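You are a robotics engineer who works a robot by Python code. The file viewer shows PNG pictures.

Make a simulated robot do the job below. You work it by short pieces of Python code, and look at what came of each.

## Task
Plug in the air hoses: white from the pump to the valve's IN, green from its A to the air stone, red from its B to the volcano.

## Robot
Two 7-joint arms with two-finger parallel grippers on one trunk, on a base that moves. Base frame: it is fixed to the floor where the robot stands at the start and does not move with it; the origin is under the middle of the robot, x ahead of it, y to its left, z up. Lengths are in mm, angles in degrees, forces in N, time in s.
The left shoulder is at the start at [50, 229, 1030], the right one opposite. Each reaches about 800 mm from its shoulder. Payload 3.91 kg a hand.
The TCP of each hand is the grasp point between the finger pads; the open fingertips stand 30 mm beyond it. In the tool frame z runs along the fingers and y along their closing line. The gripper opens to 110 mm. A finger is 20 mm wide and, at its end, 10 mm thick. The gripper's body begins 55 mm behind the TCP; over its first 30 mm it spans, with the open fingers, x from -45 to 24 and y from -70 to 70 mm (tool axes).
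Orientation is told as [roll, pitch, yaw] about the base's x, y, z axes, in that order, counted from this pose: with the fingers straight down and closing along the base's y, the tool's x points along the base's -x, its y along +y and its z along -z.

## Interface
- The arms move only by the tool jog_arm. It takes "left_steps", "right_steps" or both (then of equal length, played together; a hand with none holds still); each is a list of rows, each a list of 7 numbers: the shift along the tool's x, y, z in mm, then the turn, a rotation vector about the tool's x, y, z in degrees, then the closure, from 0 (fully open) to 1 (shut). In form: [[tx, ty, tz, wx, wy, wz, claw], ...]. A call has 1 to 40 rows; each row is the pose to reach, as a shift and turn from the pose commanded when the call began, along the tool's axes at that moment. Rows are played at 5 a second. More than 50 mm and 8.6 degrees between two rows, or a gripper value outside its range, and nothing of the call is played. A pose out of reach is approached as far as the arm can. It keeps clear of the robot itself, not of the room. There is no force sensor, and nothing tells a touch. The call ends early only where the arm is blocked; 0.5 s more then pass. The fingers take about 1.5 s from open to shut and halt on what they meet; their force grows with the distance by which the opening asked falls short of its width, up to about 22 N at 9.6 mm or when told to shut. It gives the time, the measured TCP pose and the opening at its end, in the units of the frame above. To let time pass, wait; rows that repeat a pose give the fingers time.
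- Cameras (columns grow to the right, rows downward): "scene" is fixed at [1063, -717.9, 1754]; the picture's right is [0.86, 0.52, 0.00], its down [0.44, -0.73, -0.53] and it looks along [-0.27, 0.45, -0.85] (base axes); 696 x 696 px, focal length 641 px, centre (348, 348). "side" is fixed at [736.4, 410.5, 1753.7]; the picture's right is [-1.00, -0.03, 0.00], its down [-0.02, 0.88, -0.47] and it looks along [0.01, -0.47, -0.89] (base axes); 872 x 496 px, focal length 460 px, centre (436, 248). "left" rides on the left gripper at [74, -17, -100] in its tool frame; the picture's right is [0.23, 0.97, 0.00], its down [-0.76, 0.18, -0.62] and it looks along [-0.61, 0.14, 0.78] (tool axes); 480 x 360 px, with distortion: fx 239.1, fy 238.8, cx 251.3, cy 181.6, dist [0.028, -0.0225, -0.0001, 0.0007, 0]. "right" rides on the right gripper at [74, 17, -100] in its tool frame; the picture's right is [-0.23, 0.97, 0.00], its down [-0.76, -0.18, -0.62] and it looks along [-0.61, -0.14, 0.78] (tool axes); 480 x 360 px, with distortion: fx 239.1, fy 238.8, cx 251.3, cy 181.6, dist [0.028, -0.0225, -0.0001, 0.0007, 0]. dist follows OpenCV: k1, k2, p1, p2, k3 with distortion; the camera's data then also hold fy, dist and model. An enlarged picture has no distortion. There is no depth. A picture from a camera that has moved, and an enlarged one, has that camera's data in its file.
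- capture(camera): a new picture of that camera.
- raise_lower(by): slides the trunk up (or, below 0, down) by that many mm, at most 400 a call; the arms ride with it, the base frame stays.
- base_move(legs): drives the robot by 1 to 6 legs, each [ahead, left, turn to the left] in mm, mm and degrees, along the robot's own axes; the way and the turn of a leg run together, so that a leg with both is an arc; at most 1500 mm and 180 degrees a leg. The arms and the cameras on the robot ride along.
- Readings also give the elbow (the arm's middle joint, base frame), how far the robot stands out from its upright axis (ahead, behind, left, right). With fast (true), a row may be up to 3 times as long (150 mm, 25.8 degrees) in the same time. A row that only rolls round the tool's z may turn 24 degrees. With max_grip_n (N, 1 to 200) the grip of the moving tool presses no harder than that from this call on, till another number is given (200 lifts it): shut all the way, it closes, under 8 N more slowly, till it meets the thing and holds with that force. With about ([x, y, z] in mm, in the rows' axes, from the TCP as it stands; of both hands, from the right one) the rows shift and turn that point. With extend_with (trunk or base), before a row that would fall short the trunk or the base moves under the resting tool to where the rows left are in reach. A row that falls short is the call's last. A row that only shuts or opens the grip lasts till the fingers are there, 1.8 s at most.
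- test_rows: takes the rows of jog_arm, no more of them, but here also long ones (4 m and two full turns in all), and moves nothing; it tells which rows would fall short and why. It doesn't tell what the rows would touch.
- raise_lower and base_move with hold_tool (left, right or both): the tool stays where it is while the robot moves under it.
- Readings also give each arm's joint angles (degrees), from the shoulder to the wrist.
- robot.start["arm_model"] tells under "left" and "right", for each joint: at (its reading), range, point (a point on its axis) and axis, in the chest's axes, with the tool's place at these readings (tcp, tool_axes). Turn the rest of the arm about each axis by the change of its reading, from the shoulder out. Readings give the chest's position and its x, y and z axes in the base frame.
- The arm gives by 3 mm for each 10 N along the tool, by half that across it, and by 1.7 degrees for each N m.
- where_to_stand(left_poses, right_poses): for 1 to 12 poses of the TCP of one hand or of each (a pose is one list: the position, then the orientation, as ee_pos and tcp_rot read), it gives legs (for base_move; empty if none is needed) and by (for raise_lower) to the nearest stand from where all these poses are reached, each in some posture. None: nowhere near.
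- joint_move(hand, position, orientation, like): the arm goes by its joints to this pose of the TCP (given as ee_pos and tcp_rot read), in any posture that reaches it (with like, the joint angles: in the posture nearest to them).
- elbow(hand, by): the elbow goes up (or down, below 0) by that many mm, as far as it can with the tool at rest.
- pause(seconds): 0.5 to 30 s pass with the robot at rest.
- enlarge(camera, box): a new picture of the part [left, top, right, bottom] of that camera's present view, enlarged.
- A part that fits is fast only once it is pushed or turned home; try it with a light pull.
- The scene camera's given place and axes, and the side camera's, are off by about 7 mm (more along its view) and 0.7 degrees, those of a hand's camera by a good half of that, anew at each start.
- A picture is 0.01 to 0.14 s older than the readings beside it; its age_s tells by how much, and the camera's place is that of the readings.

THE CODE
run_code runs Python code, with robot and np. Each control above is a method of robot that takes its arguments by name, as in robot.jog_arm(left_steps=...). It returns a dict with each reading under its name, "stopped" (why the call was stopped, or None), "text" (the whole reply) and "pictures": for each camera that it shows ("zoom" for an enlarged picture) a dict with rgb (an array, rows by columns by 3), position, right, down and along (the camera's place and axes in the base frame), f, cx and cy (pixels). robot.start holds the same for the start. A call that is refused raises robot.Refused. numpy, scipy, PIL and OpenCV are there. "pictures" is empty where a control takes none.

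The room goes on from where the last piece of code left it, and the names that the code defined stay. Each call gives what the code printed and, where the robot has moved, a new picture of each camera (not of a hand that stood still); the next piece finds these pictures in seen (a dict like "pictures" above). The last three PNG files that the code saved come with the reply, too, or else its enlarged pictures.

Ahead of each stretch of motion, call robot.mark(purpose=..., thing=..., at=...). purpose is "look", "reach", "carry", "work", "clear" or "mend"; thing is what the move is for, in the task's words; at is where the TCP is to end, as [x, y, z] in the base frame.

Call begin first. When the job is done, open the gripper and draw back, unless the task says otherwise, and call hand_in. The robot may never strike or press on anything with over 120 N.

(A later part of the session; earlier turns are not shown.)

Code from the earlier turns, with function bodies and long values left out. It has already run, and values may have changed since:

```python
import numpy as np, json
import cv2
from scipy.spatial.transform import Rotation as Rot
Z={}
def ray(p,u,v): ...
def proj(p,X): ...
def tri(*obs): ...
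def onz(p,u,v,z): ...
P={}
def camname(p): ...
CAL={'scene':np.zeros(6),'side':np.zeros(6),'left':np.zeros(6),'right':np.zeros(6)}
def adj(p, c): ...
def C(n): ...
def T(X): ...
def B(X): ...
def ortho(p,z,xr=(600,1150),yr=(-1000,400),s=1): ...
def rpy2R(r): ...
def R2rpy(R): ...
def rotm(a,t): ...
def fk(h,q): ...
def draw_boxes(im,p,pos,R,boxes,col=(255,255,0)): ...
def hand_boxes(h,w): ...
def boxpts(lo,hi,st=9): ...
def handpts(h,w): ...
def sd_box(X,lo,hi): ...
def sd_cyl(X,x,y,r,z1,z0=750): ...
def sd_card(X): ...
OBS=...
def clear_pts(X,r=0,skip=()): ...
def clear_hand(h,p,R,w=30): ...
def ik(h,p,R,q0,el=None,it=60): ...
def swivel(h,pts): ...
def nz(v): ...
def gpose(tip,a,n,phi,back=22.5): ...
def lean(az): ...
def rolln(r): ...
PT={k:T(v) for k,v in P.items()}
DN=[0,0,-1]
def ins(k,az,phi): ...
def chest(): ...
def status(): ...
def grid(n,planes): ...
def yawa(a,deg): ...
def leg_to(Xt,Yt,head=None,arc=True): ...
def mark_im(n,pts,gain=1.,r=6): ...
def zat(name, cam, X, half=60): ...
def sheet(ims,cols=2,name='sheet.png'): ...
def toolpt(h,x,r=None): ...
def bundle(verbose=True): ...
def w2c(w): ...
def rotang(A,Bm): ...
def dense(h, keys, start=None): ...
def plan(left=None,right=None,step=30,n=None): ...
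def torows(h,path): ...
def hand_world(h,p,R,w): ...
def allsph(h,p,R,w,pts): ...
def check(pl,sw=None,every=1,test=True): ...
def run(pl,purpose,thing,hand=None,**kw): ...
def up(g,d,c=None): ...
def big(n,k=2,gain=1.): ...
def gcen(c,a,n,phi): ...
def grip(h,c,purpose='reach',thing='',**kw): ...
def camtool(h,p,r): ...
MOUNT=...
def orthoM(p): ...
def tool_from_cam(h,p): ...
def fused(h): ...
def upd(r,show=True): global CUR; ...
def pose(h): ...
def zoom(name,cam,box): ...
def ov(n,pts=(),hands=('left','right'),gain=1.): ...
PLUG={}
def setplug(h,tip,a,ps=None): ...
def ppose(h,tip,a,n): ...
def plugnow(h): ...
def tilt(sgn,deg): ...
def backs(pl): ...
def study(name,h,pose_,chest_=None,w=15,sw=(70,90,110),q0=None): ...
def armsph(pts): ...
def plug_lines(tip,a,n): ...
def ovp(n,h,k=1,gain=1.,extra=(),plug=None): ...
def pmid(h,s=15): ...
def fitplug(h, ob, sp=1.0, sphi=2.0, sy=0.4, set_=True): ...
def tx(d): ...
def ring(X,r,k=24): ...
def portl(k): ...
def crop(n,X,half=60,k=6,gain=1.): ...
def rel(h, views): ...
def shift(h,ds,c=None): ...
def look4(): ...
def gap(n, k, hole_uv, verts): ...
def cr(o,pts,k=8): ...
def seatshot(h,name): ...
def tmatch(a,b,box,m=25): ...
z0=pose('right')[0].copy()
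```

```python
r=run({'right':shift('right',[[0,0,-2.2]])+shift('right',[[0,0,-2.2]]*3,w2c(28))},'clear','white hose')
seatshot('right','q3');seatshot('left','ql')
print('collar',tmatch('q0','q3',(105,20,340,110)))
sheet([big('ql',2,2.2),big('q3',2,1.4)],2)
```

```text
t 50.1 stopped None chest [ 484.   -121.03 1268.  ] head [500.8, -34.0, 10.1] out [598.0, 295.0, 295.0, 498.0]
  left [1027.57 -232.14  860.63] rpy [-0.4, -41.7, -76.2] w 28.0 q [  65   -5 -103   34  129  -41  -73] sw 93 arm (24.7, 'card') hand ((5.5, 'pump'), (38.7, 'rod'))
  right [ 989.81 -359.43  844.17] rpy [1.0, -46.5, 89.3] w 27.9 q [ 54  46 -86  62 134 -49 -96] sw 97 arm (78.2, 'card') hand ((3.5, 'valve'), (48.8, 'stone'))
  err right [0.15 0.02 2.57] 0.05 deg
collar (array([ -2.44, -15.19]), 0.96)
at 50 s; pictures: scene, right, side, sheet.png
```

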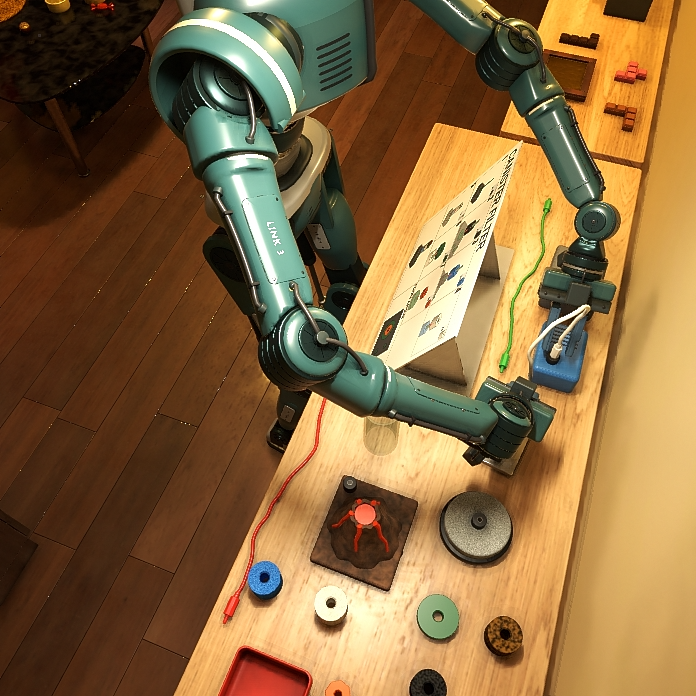

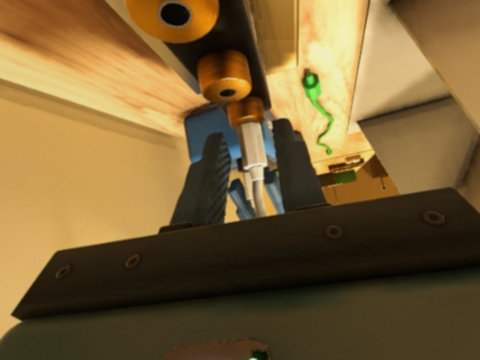

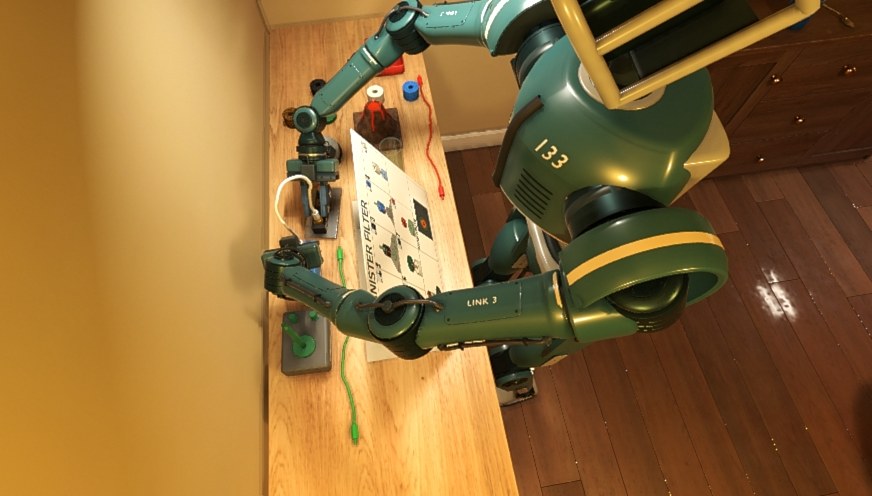

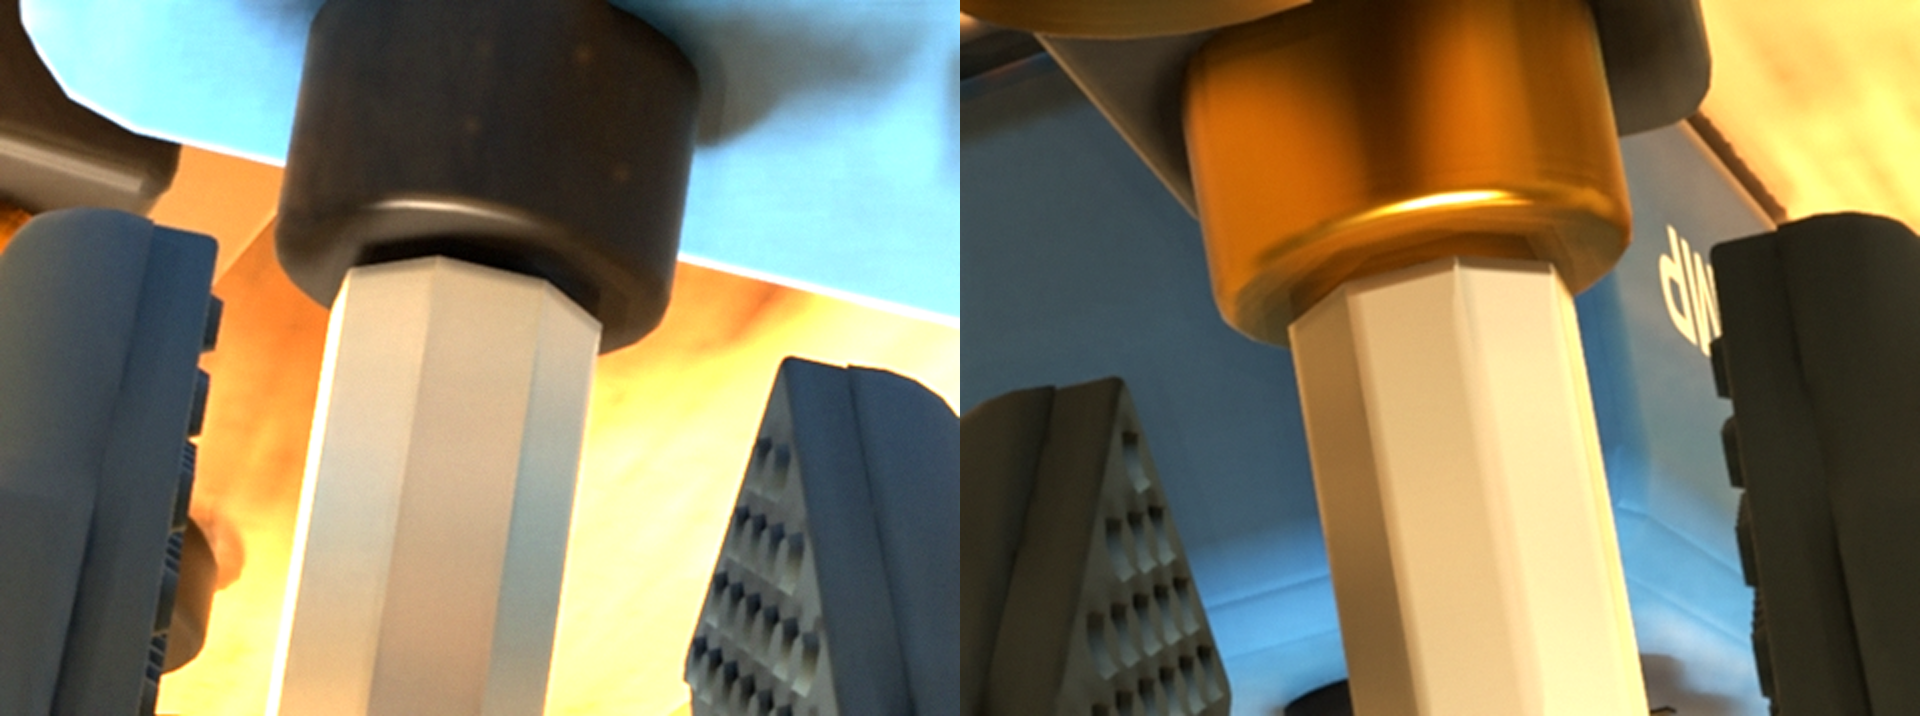

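```python
OBS['wplugs']=lambda X:np.minimum(sd_cyl(X,1026,-254.3,8,900),sd_cyl(X,993.2,-337.3,8,885))
print(PT['g2tip'],PT['g2back'])
for phi,ro,yw in [(45,0,0),(48,0,0),(50,0,0),(48,-3,0),(48,0,3)]:
    study('g2 %d %d %d'%(phi,ro,yw),'left',gcen([947.5,153,766.5],yawa([0,1,0],yw),rolln(ro),phi),None,27,q0=[55,17,-100,59,42,-95,-31])
for phi in(45,48):
  for az in(165,172,180):
    study('stone %d %d'%(phi,az),'left',gpose(PT['stone']-[0,0,12],DN,lean(az),phi,21.5),[484,-520,1270],15,(50,70,90),q0=[46,10,-96,80,-4,-73,97])
```

```text
[947.51 172.74 767.2 ] [947.44 128.65 767.41]
g2 45 0 0 left [ 484.   -121.03 1268.  ] hand ((0.4, 'table'), (34.0, 'filter'))
   sw 70 err 0.0 [  45   17  -79   59   23 -100  -40] elbow [ 749  180 1056] (28.5, 'card')
   sw 90 err 0.0 [  55   17 -100   59   42  -95  -32] elbow [ 779  180 1091] (30.4, 'card')
   sw 110 err 0.0 [  64   14 -120   59   59  -87  -25] elbow [ 805  165 1127] (26.2, 'card')
g2 48 0 0 left [ 484.   -121.03 1268.  ] hand ((0.8, 'table'), (38.2, 'rod'))
   sw 70 err 0.0 [ 45  19 -78  62  25 -99 -40] elbow [ 748  190 1058] (32.8, 'card')
   sw 90 err 0.0 [ 55  19 -99  62  43 -93 -32] elbow [ 778  192 1095] (34.8, 'card')
   sw 110 err 0.0 [  65   16 -119   62   60  -85  -25] elbow [ 805  176 1133] (32.2, 'card')
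g2 50 0 0 left [ 484.   -121.03 1268.  ] hand ((1.1, 'table'), (40.6, 'rod'))
   sw 70 err 0.0 [ 45  20 -78  64  26 -98 -41] elbow [ 746  197 1059] (35.6, 'card')
   sw 90 err 0.0 [ 56  21 -99  64  44 -92 -32] elbow [ 778  199 1098] (37.5, 'card')
   sw 110 err 0.0 [  66   17 -119   64   60  -83  -25] elbow [ 805  184 1137] (35.1, 'card')
g2 48 -3 0 left [ 484.   -121.03 1268.  ] hand ((-0.4, 'table'), (30.4, 'rod'))
   sw 70 err 0.0 [ 45  18 -78  59  27 -99 -43] elbow [ 751  184 1059] (35.6, 'card')
   sw 90 err 0.0 [ 56  18 -99  59  45 -93 -35] elbow [ 781  185 1095] (37.5, 'card')
   sw 110 err 0.0 [  65   15 -119   59   62  -85  -29] elbow [ 806  171 1131] (33.4, 'card')
g2 48 0 3 left [ 484.   -121.03 1268.  ] hand ((0.8, 'table'), (31.3, 'rod'))
   sw 70 err 0.0 [ 45  18 -78  59  27 -99 -39] elbow [ 751  185 1059] (35.7, 'card')
   sw 90 err 0.0 [ 56  18 -99  59  45 -93 -31] elbow [ 780  186 1095] (37.6, 'card')
   sw 110 err 0.0 [  65   15 -119   59   62  -85  -25] elbow [ 806  172 1132] (33.4, 'card')
stone 45 165 left [ 484. -520. 1270.] hand ((2.3, 'stone'), (22.3, 'glass'))
   sw 50 err 0.0 [ 36  11 -77  84  -4 -61  68] elbow [ 717 -250 1022] (14.7, 'card')
   sw 70 err 0.0 [ 49  12 -95  84   3 -61  83] elbow [ 765 -246 1067] (7.2, 'card')
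   sw 90 err 0.0 [  62    9 -113   84   10  -59   99] elbow [ 803 -261 1118] (6.6, 'card')
stone 45 172 left [ 484. -520. 1270.] hand ((2.3, 'stone'), (26.5, 'volc'))
   sw 50 err 0.0 [ 37   8 -79  82  -6 -67  75] elbow [ 722 -266 1024] (22.0, 'card')
   sw 70 err 0.0 [ 50   9 -96  82   3 -67  90] elbow [ 768 -263 1068] (13.1, 'card')
   sw 90 err 0.0 [  62    6 -113   82   13  -65  104] elbow [ 805 -280 1118] (11.5, 'card')
stone 45 180 left [ 484. -520. 1270.] hand ((2.3, 'stone'), (9.7, 'volc'))
   sw 50 err 0.0 [ 38   5 -81  78  -7 -73  83] elbow [ 727 -285 1026] (27.0, 'card')
   sw 70 err 0.0 [ 50   5 -98  78   5 -73  96] elbow [ 771 -284 1069] (18.8, 'card')
   sw 90 err 0.0 [  62    2 -114   78   16  -71  109] elbow [ 805 -301 1118] (17.0, 'card')
stone 48 165 left [ 484. -520. 1270.] hand ((1.9, 'stone'), (21.2, 'glass'))
   sw 50 err 0.0 [ 35  12 -78  84  -8 -60  71] elbow [ 713 -248 1020] (16.6, 'card')
   sw 70 err 0.0 [ 48  12 -96  84  -2 -61  86] elbow [ 761 -244 1063] (8.7, 'card')
   sw 90 err 0.0 [  61    9 -114   84    6  -60  102] elbow [ 801 -261 1113] (7.4, 'card')
stone 48 172 left [ 484. -520. 1270.] hand ((1.9, 'stone'), (25.0, 'volc'))
   sw 50 err 0.0 [ 36   9 -80  82 -10 -66  78] elbow [ 718 -264 1021] (24.2, 'card')
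   sw 70 err 0.0 [ 49   9 -98  82  -1 -67  92] elbow [ 765 -263 1064] (14.9, 'card')
   sw 90 err 0.0 [  61    5 -114   82    8  -66  107] elbow [ 802 -280 1114] (12.8, 'card')
stone 48 180 left [ 484. -520. 1270.] hand ((1.9, 'stone'), (3.4, 'volc'))
   sw 50 err 0.0 [ 37   5 -82  78 -11 -72  85] elbow [ 723 -285 1024] (28.9, 'card')
   sw 70 err 0.0 [ 49   5 -99  78   1 -73  98] elbow [ 768 -285 1066] (20.5, 'card')
   sw 90 err 0.0 [  61    1 -115   78   12  -72  112] elbow [ 802 -303 1114] (18.4, 'card')
at 50 s; pictures: none, as the robot has not moved
```

```python
for ch in ([484,-620,1270],[484,-720,1270],[400,-620,1270],[330,-620,1270],[400,-520,1270]):
    study('stone','left',gpose(PT['stone']-[0,0,12],DN,lean(173),46,21.5),ch,15,(50,70,90),q0=[46,10,-96,80,-4,-73,97])
for ch in ([400,-620,1270],[330,-620,1270]):
    study('B','right',gpose(PT['B']-[0,0,12],DN,lean(-135),45,21.5),ch,15,(50,70,90),q0=[52,0,-96,70,18,-39,54])
    study('volc','left',gpose(PT['volc']-[0,0,12],DN,lean(170),45,21.5),ch,15,(50,70,90),q0=[46,10,-96,80,-4,-73,97])
    study('r1','left',gcen([682,-391.5,767],[0,1,0],rolln(3),45),ch,27,(70,90),q0=[42,17,-95,80,28,-112,-15])
```

```text
stone left [ 484. -620. 1270.] hand ((2.2, 'stone'), (23.1, 'volc'))
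   sw 50 err 0.0 [ 28  23 -69  94  -8 -62  69] elbow [ 679 -286 1016] (38.6, 'card')
   sw 70 err 0.0 [ 44  26 -90  94  -2 -63  85] elbow [ 733 -273 1063] (27.3, 'card')
   sw 90 err 0.0 [  59   23 -110   94    4  -63  102] elbow [ 782 -285 1116] (21.2, 'card')
stone left [ 484. -720. 1270.] hand ((2.2, 'stone'), (23.1, 'volc'))
   sw 50 err 0.0 [ 15  33 -50 101  -3 -52  54] elbow [ 616 -333 1015] (62.0, 'glass')
   sw 70 err 0.0 [ 32  41 -74 101  -3 -53  74] elbow [ 669 -304 1062] (51.2, 'card')
   sw 90 err 0.0 [  52   41 -100  101   -2  -54   93] elbow [ 725 -301 1115] (43.7, 'card')
stone left [ 400. -620. 1270.] hand ((2.2, 'stone'), (23.1, 'volc'))
   sw 50 err 0.0 [ 35  16 -64  77  -1 -53  60] elbow [ 631 -322 1027] (59.7, 'card')
   sw 70 err 0.0 [ 47  20 -84  77   5 -52  76] elbow [ 671 -306 1069] (51.8, 'card')
   sw 90 err 0.0 [  60   19 -104   77   11  -51   92] elbow [ 708 -309 1117] (50.0, 'card')
stone left [ 330. -620. 1270.] hand ((2.2, 'stone'), (23.1, 'volc'))
   sw 50 err 0.0 [ 43   8 -61  56   5 -43  53] elbow [ 597 -365 1050] (65.8, 'glass')
   sw 70 err 0.0 [ 52  11 -81  56  13 -41  67] elbow [ 624 -351 1081] (66.7, 'glass')
   sw 90 err 0.0 [  61   11 -100   56   19  -39   81] elbow [ 648 -351 1117] (66.7, 'glass')
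stone left [ 400. -520. 1270.] hand ((2.2, 'stone'), (23.1, 'volc'))
   sw 50 err 0.0 [ 42   1 -73  62  -3 -55  69] elbow [ 660 -303 1042] (50.4, 'card')
   sw 70 err 0.0 [ 52   3 -90  62   7 -55  82] elbow [ 693 -296 1077] (45.1, 'card')
   sw 90 err 0.0 [  62    1 -108   62   17  -53   95] elbow [ 720 -304 1117] (45.9, 'card')
B right [ 400. -620. 1270.] hand ((2.3, 'valve'), (37.8, 'glass'))
   sw 50 err 0.0 [ 50 -17 -72  30  39 -26   9] elbow [ 676 -738 1088] (83.3, 'glass')
   sw 70 err 0.0 [ 55 -17 -90  30  50 -23  18] elbow [ 689 -741 1103] (83.3, 'glass')
   sw 90 err 0.0 [  60  -17 -108   30   61  -18   26] elbow [ 699 -738 1121] (83.3, 'glass')
volc left [ 400. -620. 1270.] hand ((2.1, 'volc'), (32.1, 'glass'))
   sw 50 err 0.0 [ 25  29 -85 109 -17 -71  82] elbow [ 570 -256 1017] (138.0, 'glass')
   sw 70 err 0.0 [  43   28 -106  109  -11  -75   99] elbow [ 640 -263 1060] (134.5, 'glass')
   sw 90 err 0.0 [  59   21 -125  109   -3  -77  116] elbow [ 698 -296 1108] (124.8, 'card')
r1 left [ 400. -620. 1270.] hand ((-0.3, 'table'), (28.7, 'glass'))
   sw 70 err 0.0 [  40   25  -99   95   31 -113   -5] elbow [ 632 -276 1046] (81.8, 'glass')
   sw 90 err 0.0 [  55   21 -119   95   49 -104    7] elbow [ 686 -298 1091] (80.4, 'glass')
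B right [ 330. -620. 1270.] hand ((2.3, 'valve'), (37.8, 'glass'))
   sw 50 err 110.7 [ 53 -23 -92   5  96 -20 -28] elbow [ 601 -709 1103] (42.4, 'volc')
   sw 70 err 102.5 [ 53 -23 -93   5  97 -20 -28] elbow [ 602 -709 1103] (43.5, 'volc')
   sw 90 err 80.4 [ 55 -23 -93   5  97 -18 -28] elbow [ 605 -709 1108] (53.4, 'volc')
volc left [ 330. -620. 1270.] hand ((2.1, 'volc'), (32.1, 'glass'))
   sw 50 err 0.0 [ 26  26 -74  99 -11 -63  72] elbow [ 510 -274 1013] (138.6, 'glass')
   sw 70 err 0.0 [ 42  27 -95  99  -6 -66  89] elbow [ 571 -268 1058] (138.6, 'glass')
   sw 90 err 0.0 [  58   23 -115   99    0  -66  106] elbow [ 624 -286 1109] (138.6, 'glass')
r1 left [ 330. -620. 1270.] hand ((-0.3, 'table'), (28.7, 'glass'))
   sw 70 err 0.0 [  41   22  -91   84   28 -110  -17] elbow [ 573 -293 1047] (83.8, 'glass')
   sw 90 err 0.0 [  55   20 -111   84   46 -102   -6] elbow [ 619 -305 1092] (83.8, 'glass')
at 50 s; pictures: none, as the robot has not moved
```

```python
pL,RL=pose('left');pR,RR=pose('right')
gg2=gcen([947.5,173.6-21.5,766.6],[0,1,0],rolln(0),46)
KL=[(pL+[-1,26,18],RL,w2c(28)),(pL+[-15,55,110],RL@Rot.from_euler('y',0,degrees=True).as_matrix(),w2c(28)),
    gcen([965,10,1000],*tilt(1,50),46),gcen([947,150,900],*tilt(1,15),46),up(gg2,28,w2c(27))]
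KR=[(pR+[-5,-26,20],RR,w2c(30)),(*gcen([950,-440,925],DN,lean(-105),45),w2c(44))]
pl=plan(left=KL,step=32)
plr=plan(right=KR,step=18)['right'];pl['right']=plr+[plr[-1]]*(len(pl['left'])-len(plr))
check(pl,every=1)
```

```text
0 | l [1028 -229  862] e0 sw93 q[-103   36  129  -41  -72] fin(3.3, wplugs) body(37.3, rod) arm(27.3, card) | r [ 989 -362  846] e0 sw97 q[-86  63 134 -49 -96] fin(5.4, wplugs) body(43.7, wplugs) arm(80.7, card) | L-R 80
 1 | l [1027 -221  867] e0 sw94 q[-104   39  129  -40  -71] fin(4.5, wplugs) body(33.6, rod) arm(33.2, card) | r [ 988 -370  852] e0 sw98 q[-86  63 134 -50 -96] fin(6.4, wplugs) body(53.3, stone) arm(86.2, card) | L-R 96
 2 | l [1027 -209  876] e0 sw96 q[-105   45  128  -39  -69] fin(13.2, wplugs) body(23.2, rod) arm(41.1, rod) | r [ 986 -382  861] e0 sw98 q[-85  65 134 -51 -96] fin(14.0, wplugs) body(61.7, stone) arm(95.0, card) | L-R 119
 3 | l [1025 -199  893] e0 sw98 q[-106   51  128  -38  -66] fin(21.8, wplugs) body(17.1, rod) arm(51.6, rod) | r [ 983 -393  871] e0 sw99 q[-85  67 134 -52 -95] fin(24.3, wplugs) body(71.1, stone) arm(103.5, card) | L-R 140
 4 | l [1022 -192  922] e0 sw100 q[-107   59  127  -37  -60] fin(29.9, wplugs) body(15.9, rod) arm(74.2, wall) | r [ 979 -404  881] e0 sw99 q[-85  69 134 -52 -94] fin(34.9, wplugs) body(69.4, card) arm(110.4, card) | L-R 161
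 5 | l [1017 -185  954] e0 sw103 q[-108   66  126  -36  -56] fin(51.9, wplugs) body(27.6, rod) arm(79.4, wall) | r [ 974 -415  892] e0 sw100 q[-85  71 134 -52 -93] fin(45.6, wplugs) body(66.8, card) arm(118.1, card) | L-R 184
 6 | l [1011 -174  974] e0 sw105 q[-110   71  125  -37  -52] fin(73.8, wplugs) body(40.4, rod) arm(84.5, wall) | r [ 969 -425  903] e0 sw100 q[-85  74 134 -52 -93] fin(56.4, wplugs) body(63.8, card) arm(124.8, card) | L-R 207
 7 | l [1005 -154  988] e0 sw109 q[-114   76  123  -39  -47] fin(93.5, wall) body(64.2, rod) arm(89.7, wall) | r [ 964 -435  914] e0 sw101 q[-85  76 134 -52 -92] fin(68.6, wplugs) body(60.3, card) arm(131.9, card) | L-R 236
 8 | l [ 997 -128 1000] e0 sw113 q[-117   80  122  -41  -43] fin(90.0, rod) body(61.5, card) arm(96.1, wall) | r [ 957 -445  925] e0 sw101 q[-85  78 134 -53 -91] fin(81.6, wplugs) body(57.9, card) arm(139.6, card) | L-R 271
 9 | l [ 989  -97 1011] e0 sw116 q[-120   85  120  -44  -40] fin(69.7, rod) body(59.4, card) arm(103.1, wall) | r [ 951 -453  936] e0 sw102 q[-85  81 134 -53 -90] fin(77.4, card) body(58.0, card) arm(147.6, card) | L-R 310
10 | l [ 981  -64 1020] e0 sw119 q[-123   89  118  -48  -39] fin(50.0, rod) body(60.3, card) arm(110.3, wall) | r [ 946 -459  944] e0 sw102 q[-85  82 133 -53 -89] fin(73.6, card) body(59.5, card) arm(153.0, card) | L-R 348
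11 | l [ 974  -31 1026] e0 sw121 q[-126   92  117  -51  -38] fin(49.2, rod) body(62.7, card) arm(116.9, wall) | r [ 945 -460  946] e0 sw102 q[-85  83 133 -53 -89] fin(72.5, card) body(60.2, card) arm(154.9, card) | L-R 348
12 | l [ 968   -1 1029] e0 sw123 q[-129   94  115  -54  -37] fin(59.8, rod) body(66.4, card) arm(122.6, wall) | r [ 945 -460  946] e0 sw102 q[-85  83 133 -53 -89] fin(72.5, card) body(60.2, card) arm(154.9, card) | L-R 348
13 | l [ 963   26 1028] e0 sw126 q[-132   96  112  -57  -36] fin(57.5, card) body(66.1, card) arm(127.1, wall) | r [ 945 -460  946] e0 sw102 q[-85  83 133 -53 -89] fin(72.5, card) body(60.2, card) arm(154.9, card) | L-R 348
14 | l [ 958   55 1018] e0 sw129 q[-136   97  109  -58  -34] fin(60.6, card) body(54.4, card) arm(131.8, wall) | r [ 945 -460  946] e0 sw102 q[-85  83 133 -53 -89] fin(72.5, card) body(60.2, card) arm(154.9, card) | L-R 348
15 | l [954  85 999] e0 sw133 q[-140   98  105  -59  -32] fin(73.2, card) body(49.8, card) arm(136.2, wall) | r [ 945 -460  946] e0 sw102 q[-85  83 133 -53 -89] fin(72.5, card) body(60.2, card) arm(154.9, card) | L-R 348
16 | l [950 112 974] e0 sw137 q[-145   97  100  -60  -29] fin(85.5, card) body(58.3, card) arm(119.5, card) | r [ 945 -460  946] e0 sw102 q[-85  83 133 -53 -89] fin(72.5, card) body(60.2, card) arm(154.9, card) | L-R 348
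17 | l [948 130 948] e0 sw140 q[-147   95   96  -61  -25] fin(101.3, card) body(56.6, card) arm(90.4, card) | r [ 945 -460  946] e0 sw102 q[-85  83 133 -53 -89] fin(72.5, card) body(60.2, card) arm(154.9, card) | L-R 348
18 | l [947 135 923] e0 sw140 q[-147   91   92  -65  -22] fin(110.2, card) body(50.8, card) arm(61.5, card) | r [ 945 -460  946] e0 sw102 q[-85  83 133 -53 -89] fin(72.5, card) body(60.2, card) arm(154.9, card) | L-R 348
19 | l [947 135 896] e0 sw140 q[-147   87   89  -67  -19] fin(106.7, table) body(32.5, card) arm(40.5, card) | r [ 945 -460  946] e0 sw102 q[-85  83 133 -53 -89] fin(72.5, card) body(60.2, card) arm(154.9, card) | L-R 348
20 | l [947 135 869] e0 sw140 q[-147   81   87  -70  -18] fin(80.3, table) body(24.9, card) arm(31.8, card) | r [ 945 -460  946] e0 sw102 q[-85  83 133 -53 -89] fin(72.5, card) body(60.2, card) arm(154.9, card) | L-R 348
21 | l [947 134 847] e0 sw140 q[-147   76   86  -71  -18] fin(58.3, table) body(31.7, card) arm(26.4, card) | r [ 945 -460  946] e0 sw102 q[-85  83 133 -53 -89] fin(72.5, card) body(60.2, card) arm(154.9, card) | L-R 348
22 | l [947 132 830] e0 sw140 q[-147   71   85  -73  -18] fin(42.0, table) body(39.6, rod) arm(23.2, card) | r [ 945 -460  946] e0 sw102 q[-85  83 133 -53 -89] fin(72.5, card) body(60.2, card) arm(154.9, card) | L-R 348
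23 | l [947 132 820] e0 sw140 q[-147   68   85  -73  -19] fin(32.0, table) body(36.5, rod) arm(18.8, card) | r [ 945 -460  946] e0 sw102 q[-85  83 133 -53 -89] fin(72.5, card) body(60.2, card) arm(154.9, card) | L-R 348
24 | l [948 131 816] e0 sw140 q[-147   67   85  -74  -19] fin(28.7, table) body(35.9, rod) arm(18.0, card) | r [ 945 -460  946] e0 sw102 q[-85  83 133 -53 -89] fin(72.5, card) body(60.2, card) arm(154.9, card) | L-R 348
every row is in reach
at 50 s; pictures: scene, side
```

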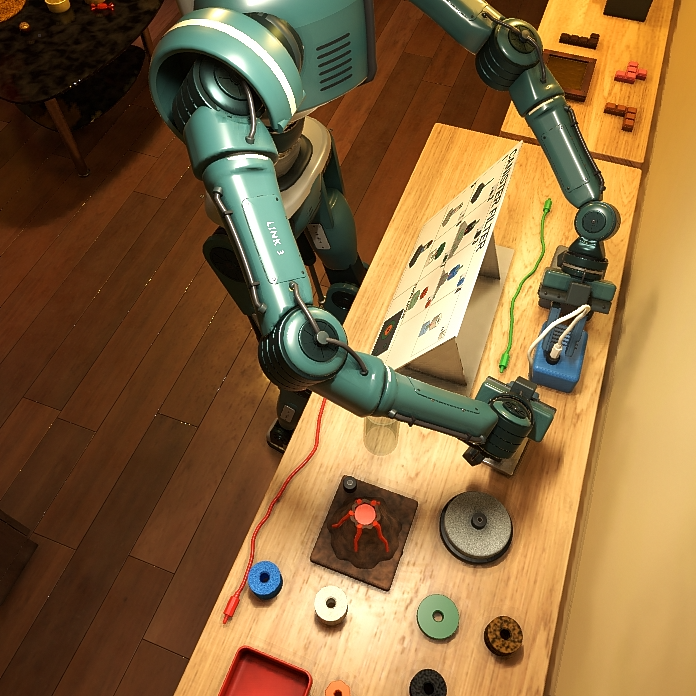

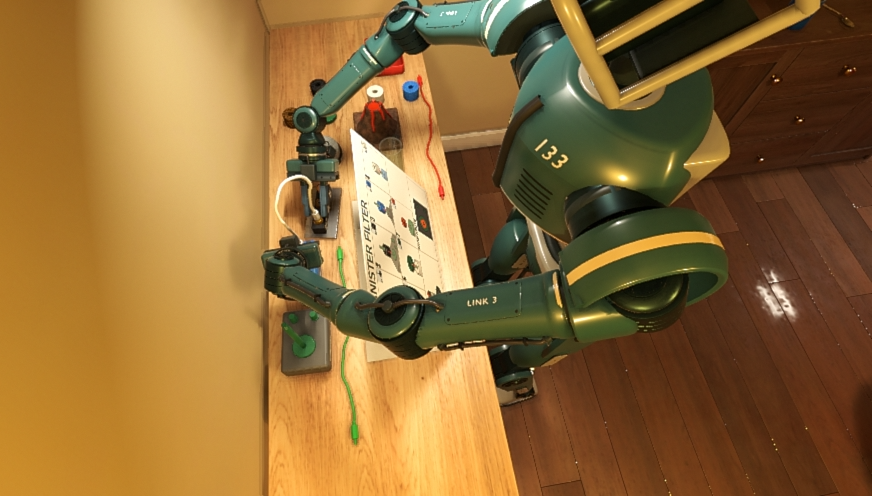

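```python
KL=[(pL+[-2,20,16],RL,w2c(28)),(pL+[-28,42,110],RL,w2c(28)),
    gcen([968,10,1000],*tilt(1,55),46),(*gcen([950,160,900],*tilt(1,30),46),w2c(27))]
pl=plan(left=KL,step=32)
plr=plan(right=KR,step=18)['right'];pl['right']=plr+[plr[-1]]*(len(pl['left'])-len(plr))
check({'left':pl['left']},every=2,test=False)
r=run(pl,'reach','green hose')
```

```text
0 | l [1027 -229  862] e0 sw93 q[-103   36  129  -40  -72] fin(3.5, wplugs) body(37.4, rod) arm(27.6, card) | L-R 78
 2 | l [1025 -211  880] e0 sw96 q[-105   46  128  -38  -67] fin(12.6, wplugs) body(25.9, rod) arm(45.5, card) | L-R 99
 4 | l [1012 -200  934] e0 sw102 q[-109   63  126  -35  -56] fin(26.8, wplugs) body(30.2, rod) arm(84.3, wall) | L-R 134
 6 | l [ 997 -184  977] e0 sw107 q[-113   75  124  -34  -48] fin(69.8, wplugs) body(55.9, rod) arm(98.6, wall) | L-R 171
 8 | l [ 987 -140 1001] e0 sw114 q[-118   83  122  -39  -41] fin(80.7, card) body(51.3, card) arm(106.5, wall) | L-R 221
10 | l [ 979  -76 1018] e0 sw118 q[-122   89  120  -45  -40] fin(59.0, rod) body(55.6, card) arm(113.1, wall) | L-R 284
12 | l [ 971  -10 1028] e0 sw121 q[-127   94  117  -51  -41] fin(55.6, rod) body(63.8, card) arm(119.2, wall) | L-R 346
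14 | l [ 964   42 1025] e0 sw124 q[-132   97  113  -55  -40] fin(61.3, card) body(66.3, card) arm(125.7, wall) | L-R 348
16 | l [958  90 997] e0 sw128 q[-138   98  107  -56  -38] fin(83.2, card) body(62.4, card) arm(132.1, wall) | L-R 348
18 | l [953 130 957] e0 sw134 q[-144   96  100  -54  -35] fin(110.0, card) body(82.4, card) arm(127.8, card) | L-R 348
20 | l [950 150 932] e0 sw137 q[-147   95   96  -53  -33] fin(129.7, card) body(89.0, card) arm(112.3, card) | L-R 348
21 | l [950 153 929] e0 sw137 q[-147   94   96  -53  -33] fin(132.2, card) body(90.4, card) arm(110.6, card) | L-R 348
t 55.1 stopped None chest [ 485.1  -120.01 1267.9 ] head [500.8, -34.0, 10.1] out [521.0, 295.0, 493.0, 569.0]
  left [949.52 153.64 926.67] rpy [0.3, 14.0, -79.9] w 26.5 q [  94   41 -125   95   81  -69  -33] sw 116 arm (110.3, 'card') hand ((133.6, 'card'), (90.7, 'card'))
  right [ 945.72 -461.08  944.32] rpy [0.1, -45.5, 85.5] w 43.1 q [ 62  70 -88  82 136 -53 -91] sw 103 arm (155.8, 'card') hand ((74.9, 'card'), (62.0, 'card'))
  err left [-0.48  0.9  -2.43] 0.41 deg
  err right [ 1.21 -0.59 -1.9 ] 0.56 deg
at 55 s; pictures: scene, right, left, side
```

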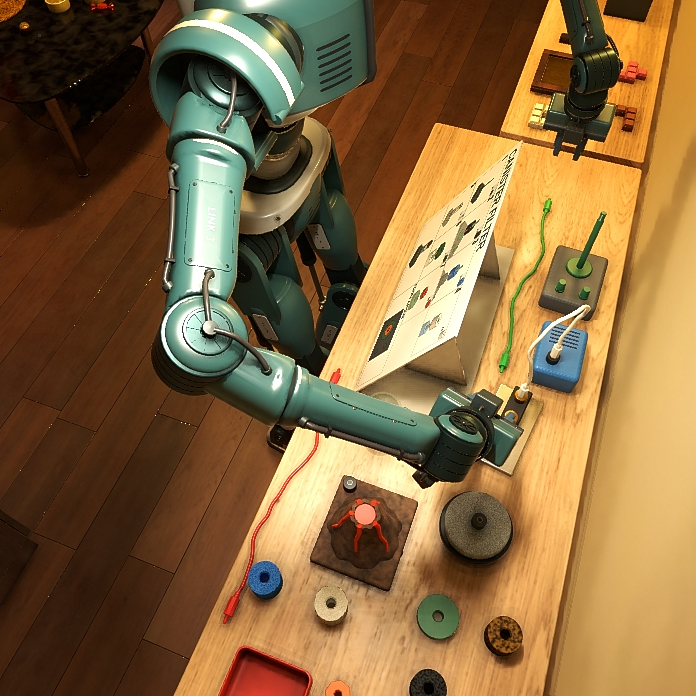

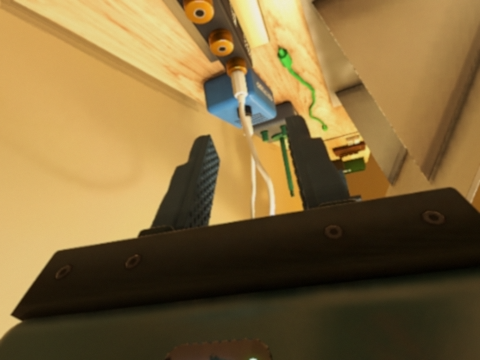

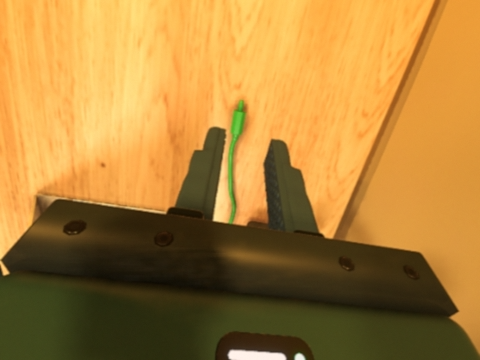

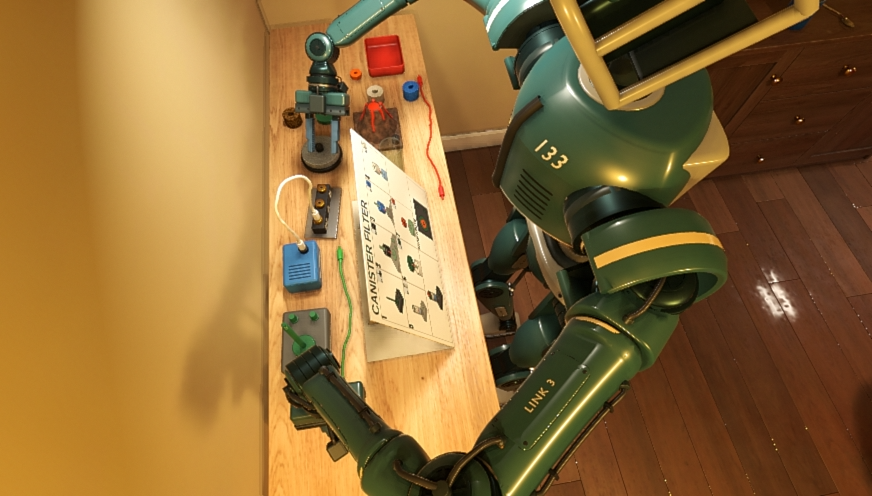

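```python
zat('l8','left',B([947.5,152,766]),40);zat('s11','scene',B([947.5,152,766]),40)
sheet([big('l8',2),big('s11',1)],2)
pl=plan(left=[gcen([948,160,830],*tilt(1,8),46),up(gg2,22)],step=22);check(pl,test=True)
```

```text
0 | l [949 153 923] e0 sw116 q[-125   94   80  -69  -32] fin(132.2, table) body(89.7, card) arm(103.1, card) | L-R 348
 1 | l [949 152 911] e0 sw118 q[-127   93   78  -71  -29] fin(120.6, table) body(78.2, card) arm(86.2, card) | L-R 348
 2 | l [949 150 897] e0 sw119 q[-128   90   77  -73  -26] fin(106.0, table) body(58.2, card) arm(66.2, card) | L-R 348
 3 | l [948 147 881] e0 sw121 q[-130   87   75  -75  -24] fin(90.9, table) body(41.1, card) arm(49.1, card) | L-R 348
 4 | l [948 144 865] e0 sw122 q[-131   83   74  -77  -22] fin(75.3, table) body(30.4, card) arm(38.4, card) | L-R 348
 5 | l [948 141 848] e0 sw124 q[-132   78   74  -79  -21] fin(59.4, table) body(30.4, card) arm(32.5, card) | L-R 348
 6 | l [948 137 831] e0 sw125 q[-133   73   73  -80  -20] fin(42.3, table) body(39.9, card) arm(27.8, card) | L-R 348
 7 | l [948 133 815] e0 sw125 q[-134   68   73  -81  -20] fin(27.7, table) body(37.1, rod) arm(23.1, card) | L-R 348
 8 | l [948 131 810] e0 sw125 q[-134   66   73  -81  -20] fin(22.7, table) body(35.9, rod) arm(21.8, card) | L-R 348
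every row is in reach
at 55 s; pictures: scene, side, sheet.png
```

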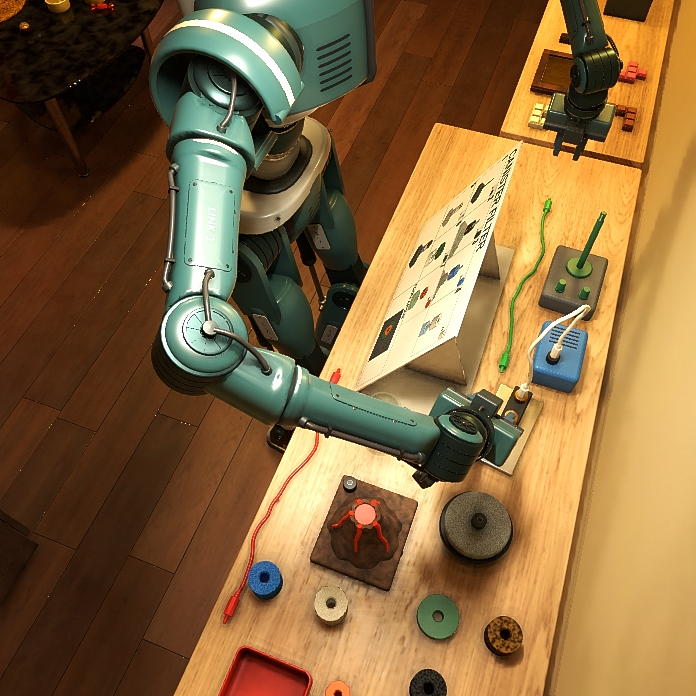

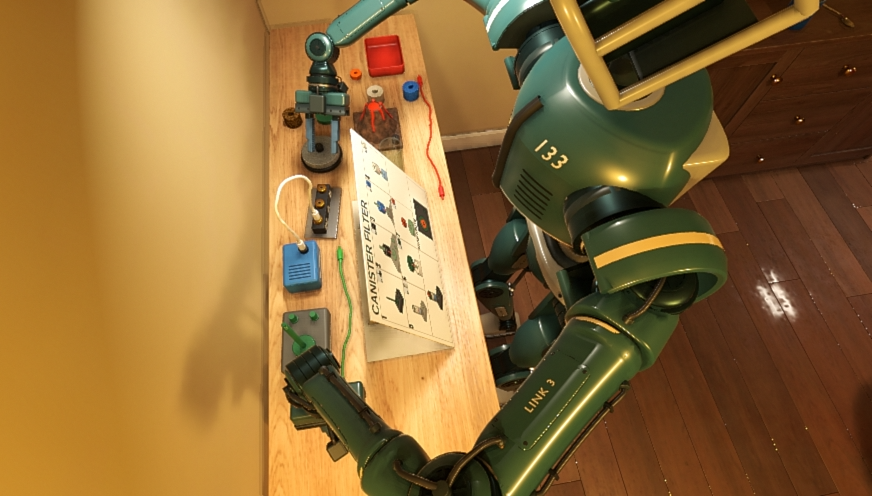

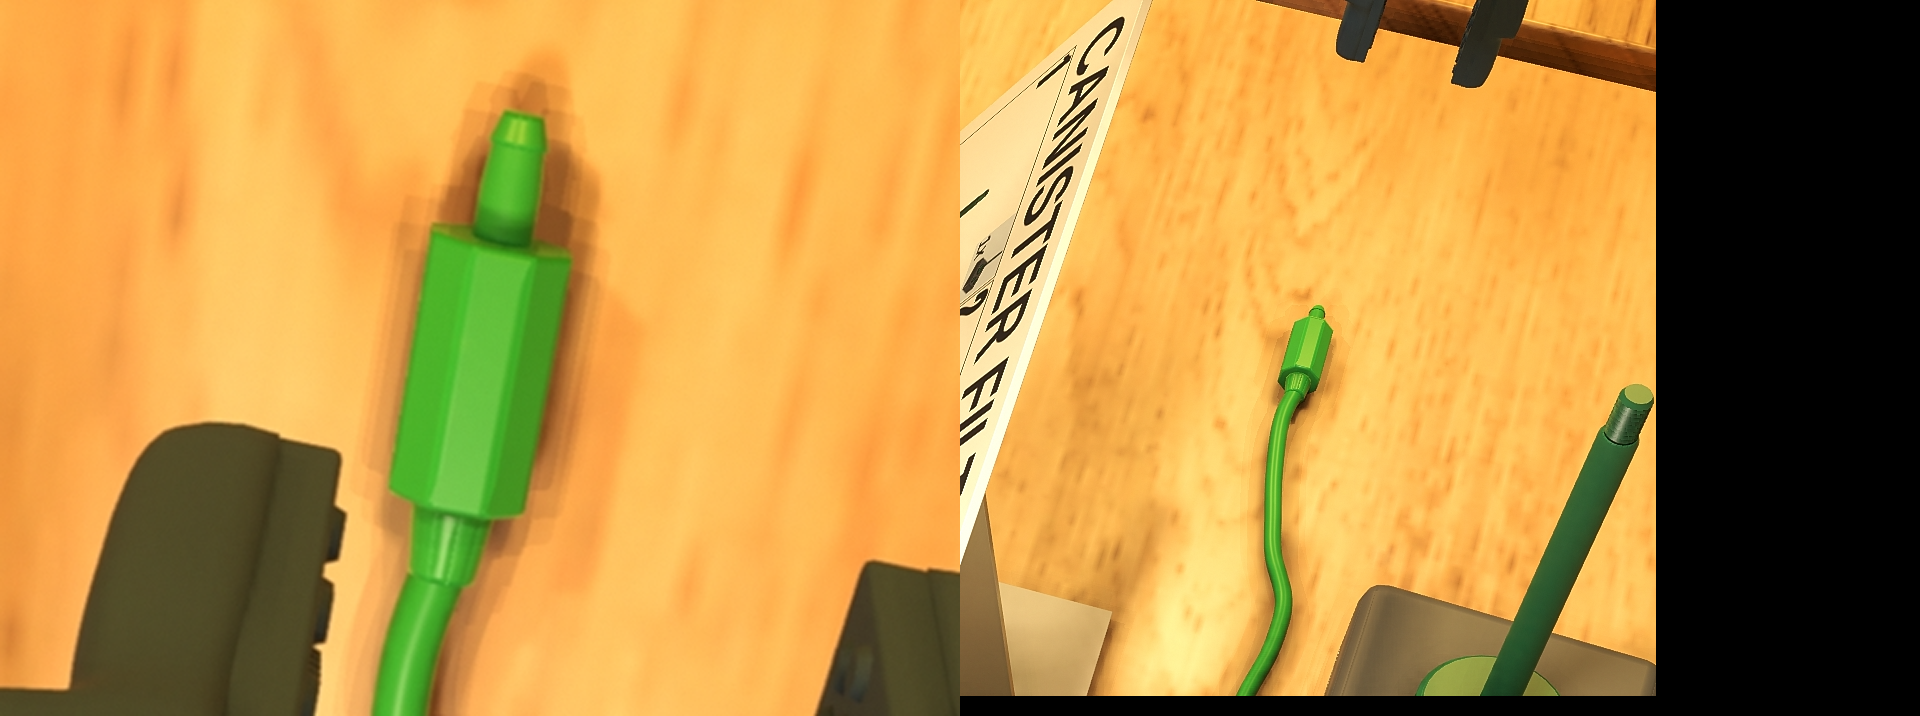

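```python
t=T(onz(C('l8'),262,56,766.3));b=T(onz(C('l8'),220.5,290,766.3));print(t,b,T(tri((C('l8'),262,56),(C('s11'),358,310))[0]),T(tri((C('l8'),220.5,290),(C('s11'),335,393))[0]))
tipg=np.array([t[0],t[1],766.3]);ag=nz([t[0]-b[0],t[1]-b[1],0])
gg2=gcen(tipg-21.5*ag+[0,0,.6],ag,rolln(0),46)
pl=plan(left=[gcen([948,160,830],*tilt(1,8),46),up(gg2,20),gg2],step=22)
r=run(pl,'reach','green hose')
zat('l9','left',B(tipg-18*ag),32);zat('d12','side',B(tipg-18*ag),32)
sheet([cv2.resize(ov('l9'),None,fx=2,fy=2),ov('d12')],2)
```

```text
[947.69 175.91 766.3 ] [948.3  129.69 766.3 ] [947.75 175.66 763.62] [948.24 129.71 766.36]
t 57.6 stopped None chest [ 484.24 -120.26 1267.7 ] head [500.8, -34.0, 10.1] out [521.0, 295.0, 359.0, 569.0]
  left [948.1  132.39 788.48] rpy [0.1, 43.8, -78.4] w 26.9 q [  67   13 -124   60   64  -84  -24] sw 114 arm (28.3, 'card') hand ((0.9, 'table'), (33.8, 'rod'))
  right [ 945.75 -461.18  944.27] rpy [0.1, -45.5, 85.5] w 43.1 q [ 62  70 -88  82 136 -53 -91] sw 103 arm (155.5, 'card') hand ((75.0, 'card'), (62.1, 'card'))
  err left [-0.15 -1.18 -0.  ] 0.40 deg
at 58 s; pictures: scene, left, side, sheet.png
```

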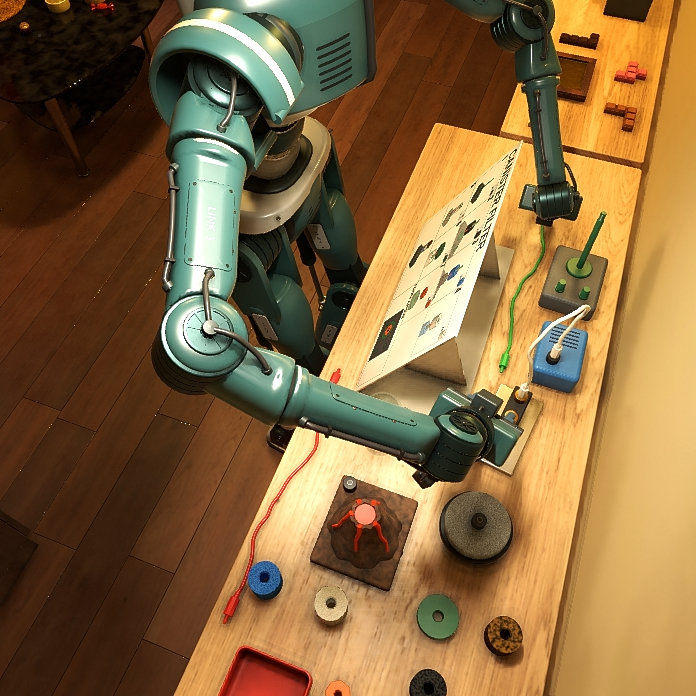

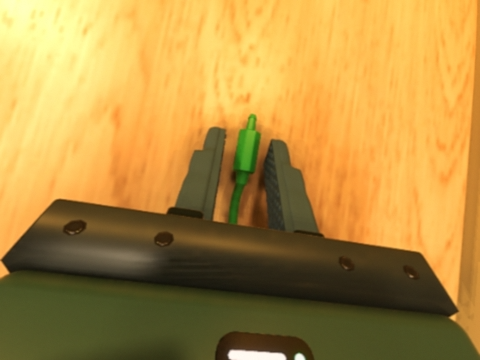

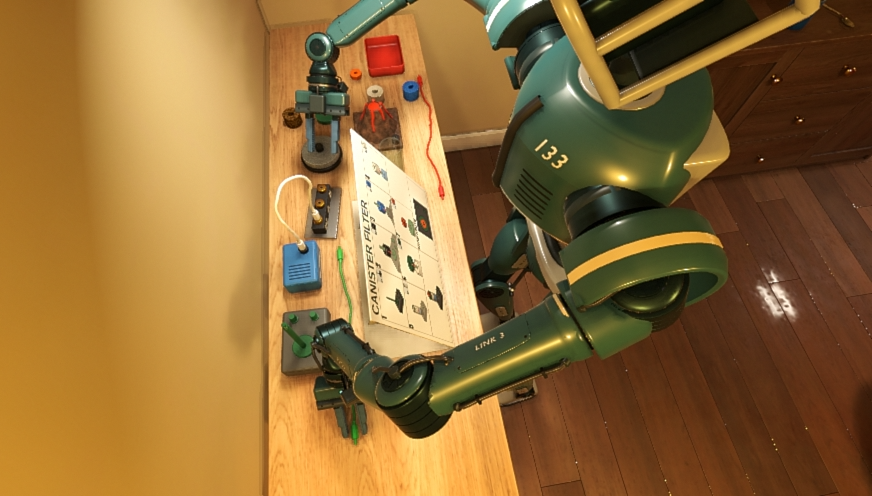

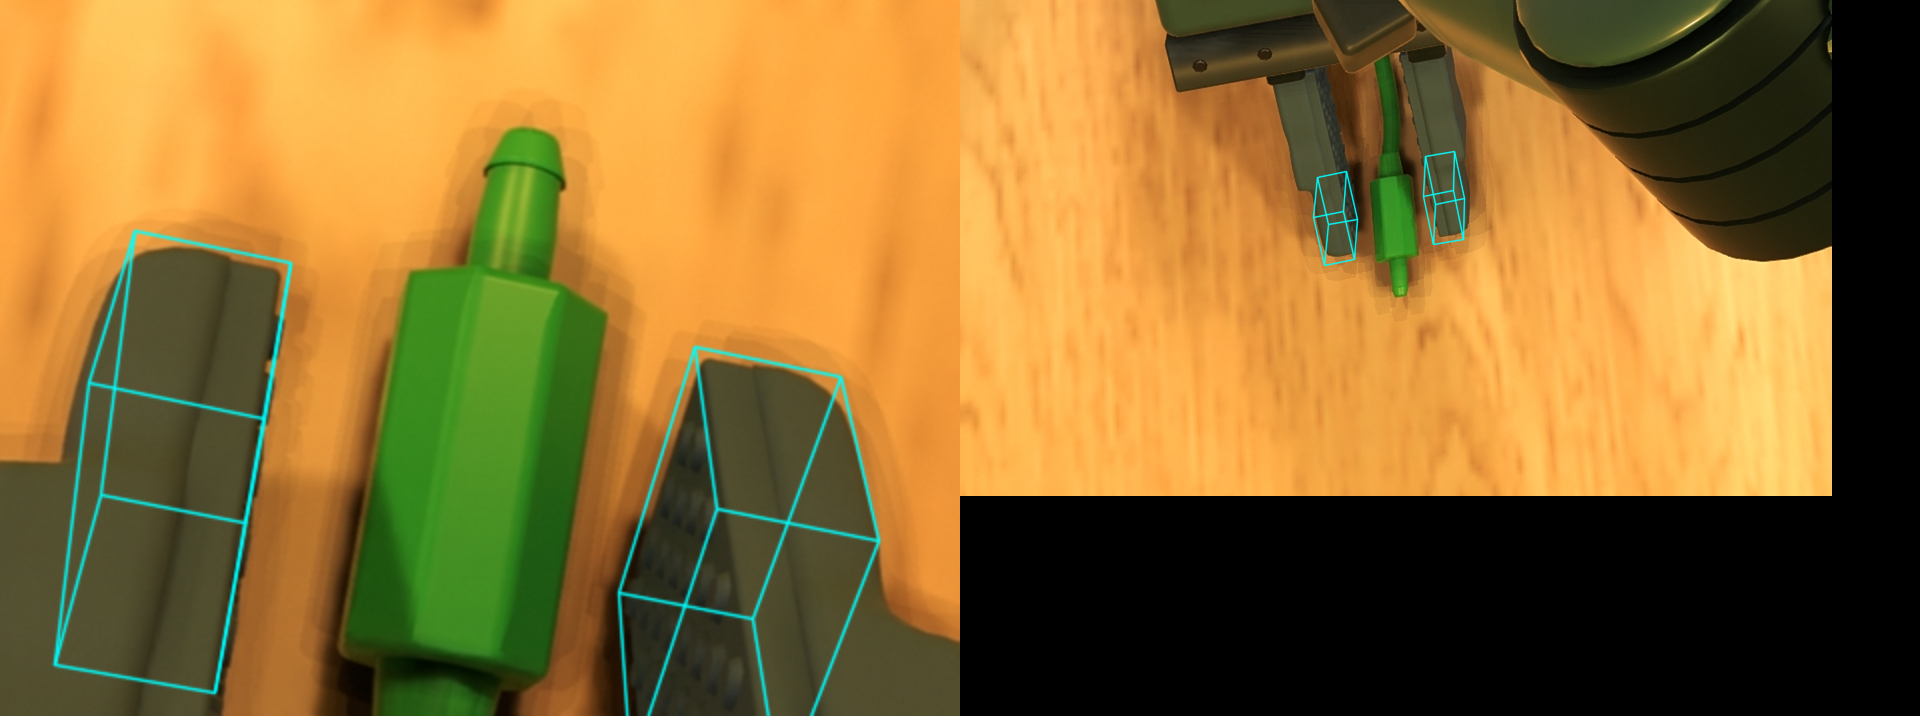

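```python
r=run({'left':shift('left',[[0,0,0]],w2c(16))+shift('left',[[0,0,0]]*3,1.)},'reach','green hose')
PLUG['left']=(np.array([0,0,29.6])+22*np.array([np.sin(np.radians(46)),0,np.cos(np.radians(46))]),np.array([np.sin(np.radians(46)),0,np.cos(np.radians(46))]))
print(PLUG['left'],plugnow('left'))
KL=[ppose('left',[949,172,800],*tilt(1,10)),ppose('left',[950,140,890],*tilt(1,38)),ppose('left',[950,30,1020],*tilt(1,55)),ppose('left',[945,-130,1140],*tilt(1,58)),ppose('left',[938,-255,1195],*tilt(1,58))]
pl=plan(left=KL,step=28);check(pl,every=2)
```

```text
t 59.3 stopped None chest [ 484.24 -120.26 1267.7 ] head [500.8, -34.0, 10.1] out [521.0, 295.0, 359.0, 569.0]
  left [948.07 132.35 788.47] rpy [0.0, 43.8, -78.4] w 13.3 q [  67   13 -124   60   64  -84  -24] sw 114 arm (28.3, 'card') hand ((0.9, 'table'), (33.5, 'rod'))
  right [ 945.77 -461.08  944.17] rpy [0.1, -45.5, 85.5] w 43.1 q [ 62  70 -88  82 136 -53 -91] sw 103 arm (154.9, 'card') hand ((75.0, 'card'), (62.0, 'card'))
  err left [-0.02 -0.05 -0.01] 0.07 deg
(array([15.83,  0.  , 44.88]), array([0.72, 0.  , 0.69])) (array([947.25, 174.84, 767.06]), array([-0.02,  1.  , -0.  ]))
 0 | l [948 133 791] e0 sw114 q[-123   61   64  -84  -24] fin(2.9, table) body(34.1, rod) arm(28.5, card) | L-R 348
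 2 | l [949 133 808] e0 sw113 q[-122   68   65  -83  -23] fin(19.2, table) body(39.5, rod) arm(33.1, card) | L-R 348
 4 | l [949 134 841] e0 sw111 q[-119   79   67  -80  -25] fin(51.1, table) body(32.5, card) arm(37.8, card) | L-R 348
 6 | l [950 129 888] e0 sw107 q[-114   89   72  -76  -29] fin(97.6, table) body(55.9, card) arm(63.9, card) | L-R 348
 8 | l [950 119 936] e0 sw103 q[-108   96   80  -73  -35] fin(109.5, card) body(74.2, card) arm(113.8, card) | L-R 348
10 | l [950  97 981] e0 sw100 q[-105   99   86  -74  -36] fin(88.5, card) body(63.1, card) arm(140.0, wall) | L-R 348
12 | l [ 950   63 1025] e0 sw97 q[-101  101   92  -76  -35] fin(63.7, card) body(66.2, card) arm(140.0, wall) | L-R 348
14 | l [ 950   26 1064] e0 sw95 q[-97 101  97 -76 -33] fin(57.3, card) body(96.3, card) arm(140.0, wall) | L-R 348
16 | l [ 950  -11 1100] e0 sw94 q[-94 100 100 -78 -29] fin(71.5, card) body(119.4, wall) arm(140.4, wall) | L-R 348
18 | l [ 948  -53 1134] e0 sw94 q[-92  97 103 -80 -25] fin(95.6, card) body(120.7, wall) arm(141.7, wall) | L-R 348
20 | l [ 947  -96 1164] e0 sw94 q[-90  93 105 -82 -22] fin(120.9, card) body(122.4, wall) arm(143.4, wall) | L-R 348
22 | l [ 945 -141 1191] e0 sw95 q[-88  87 107 -83 -19] fin(144.3, card) body(124.3, wall) arm(145.3, wall) | L-R 347
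24 | l [ 942 -188 1214] e0 sw96 q[-87  79 109 -85 -18] fin(163.1, wall) body(126.6, wall) arm(147.6, wall) | L-R 316
26 | l [ 940 -227 1231] e0 sw97 q[-86  71 110 -86 -18] fin(165.5, wall) body(129.0, wall) arm(149.9, wall) | L-R 292
28 | l [ 939 -251 1240] e0 sw97 q[-86  65 110 -87 -18] fin(167.0, wall) body(130.5, wall) arm(151.5, wall) | L-R 279
30 | l [ 938 -259 1242] e0 sw98 q[-86  63 110 -87 -19] fin(167.5, wall) body(131.0, wall) arm(152.0, wall) | L-R 275
every row is in reach
at 59 s; pictures: scene, left, side
```

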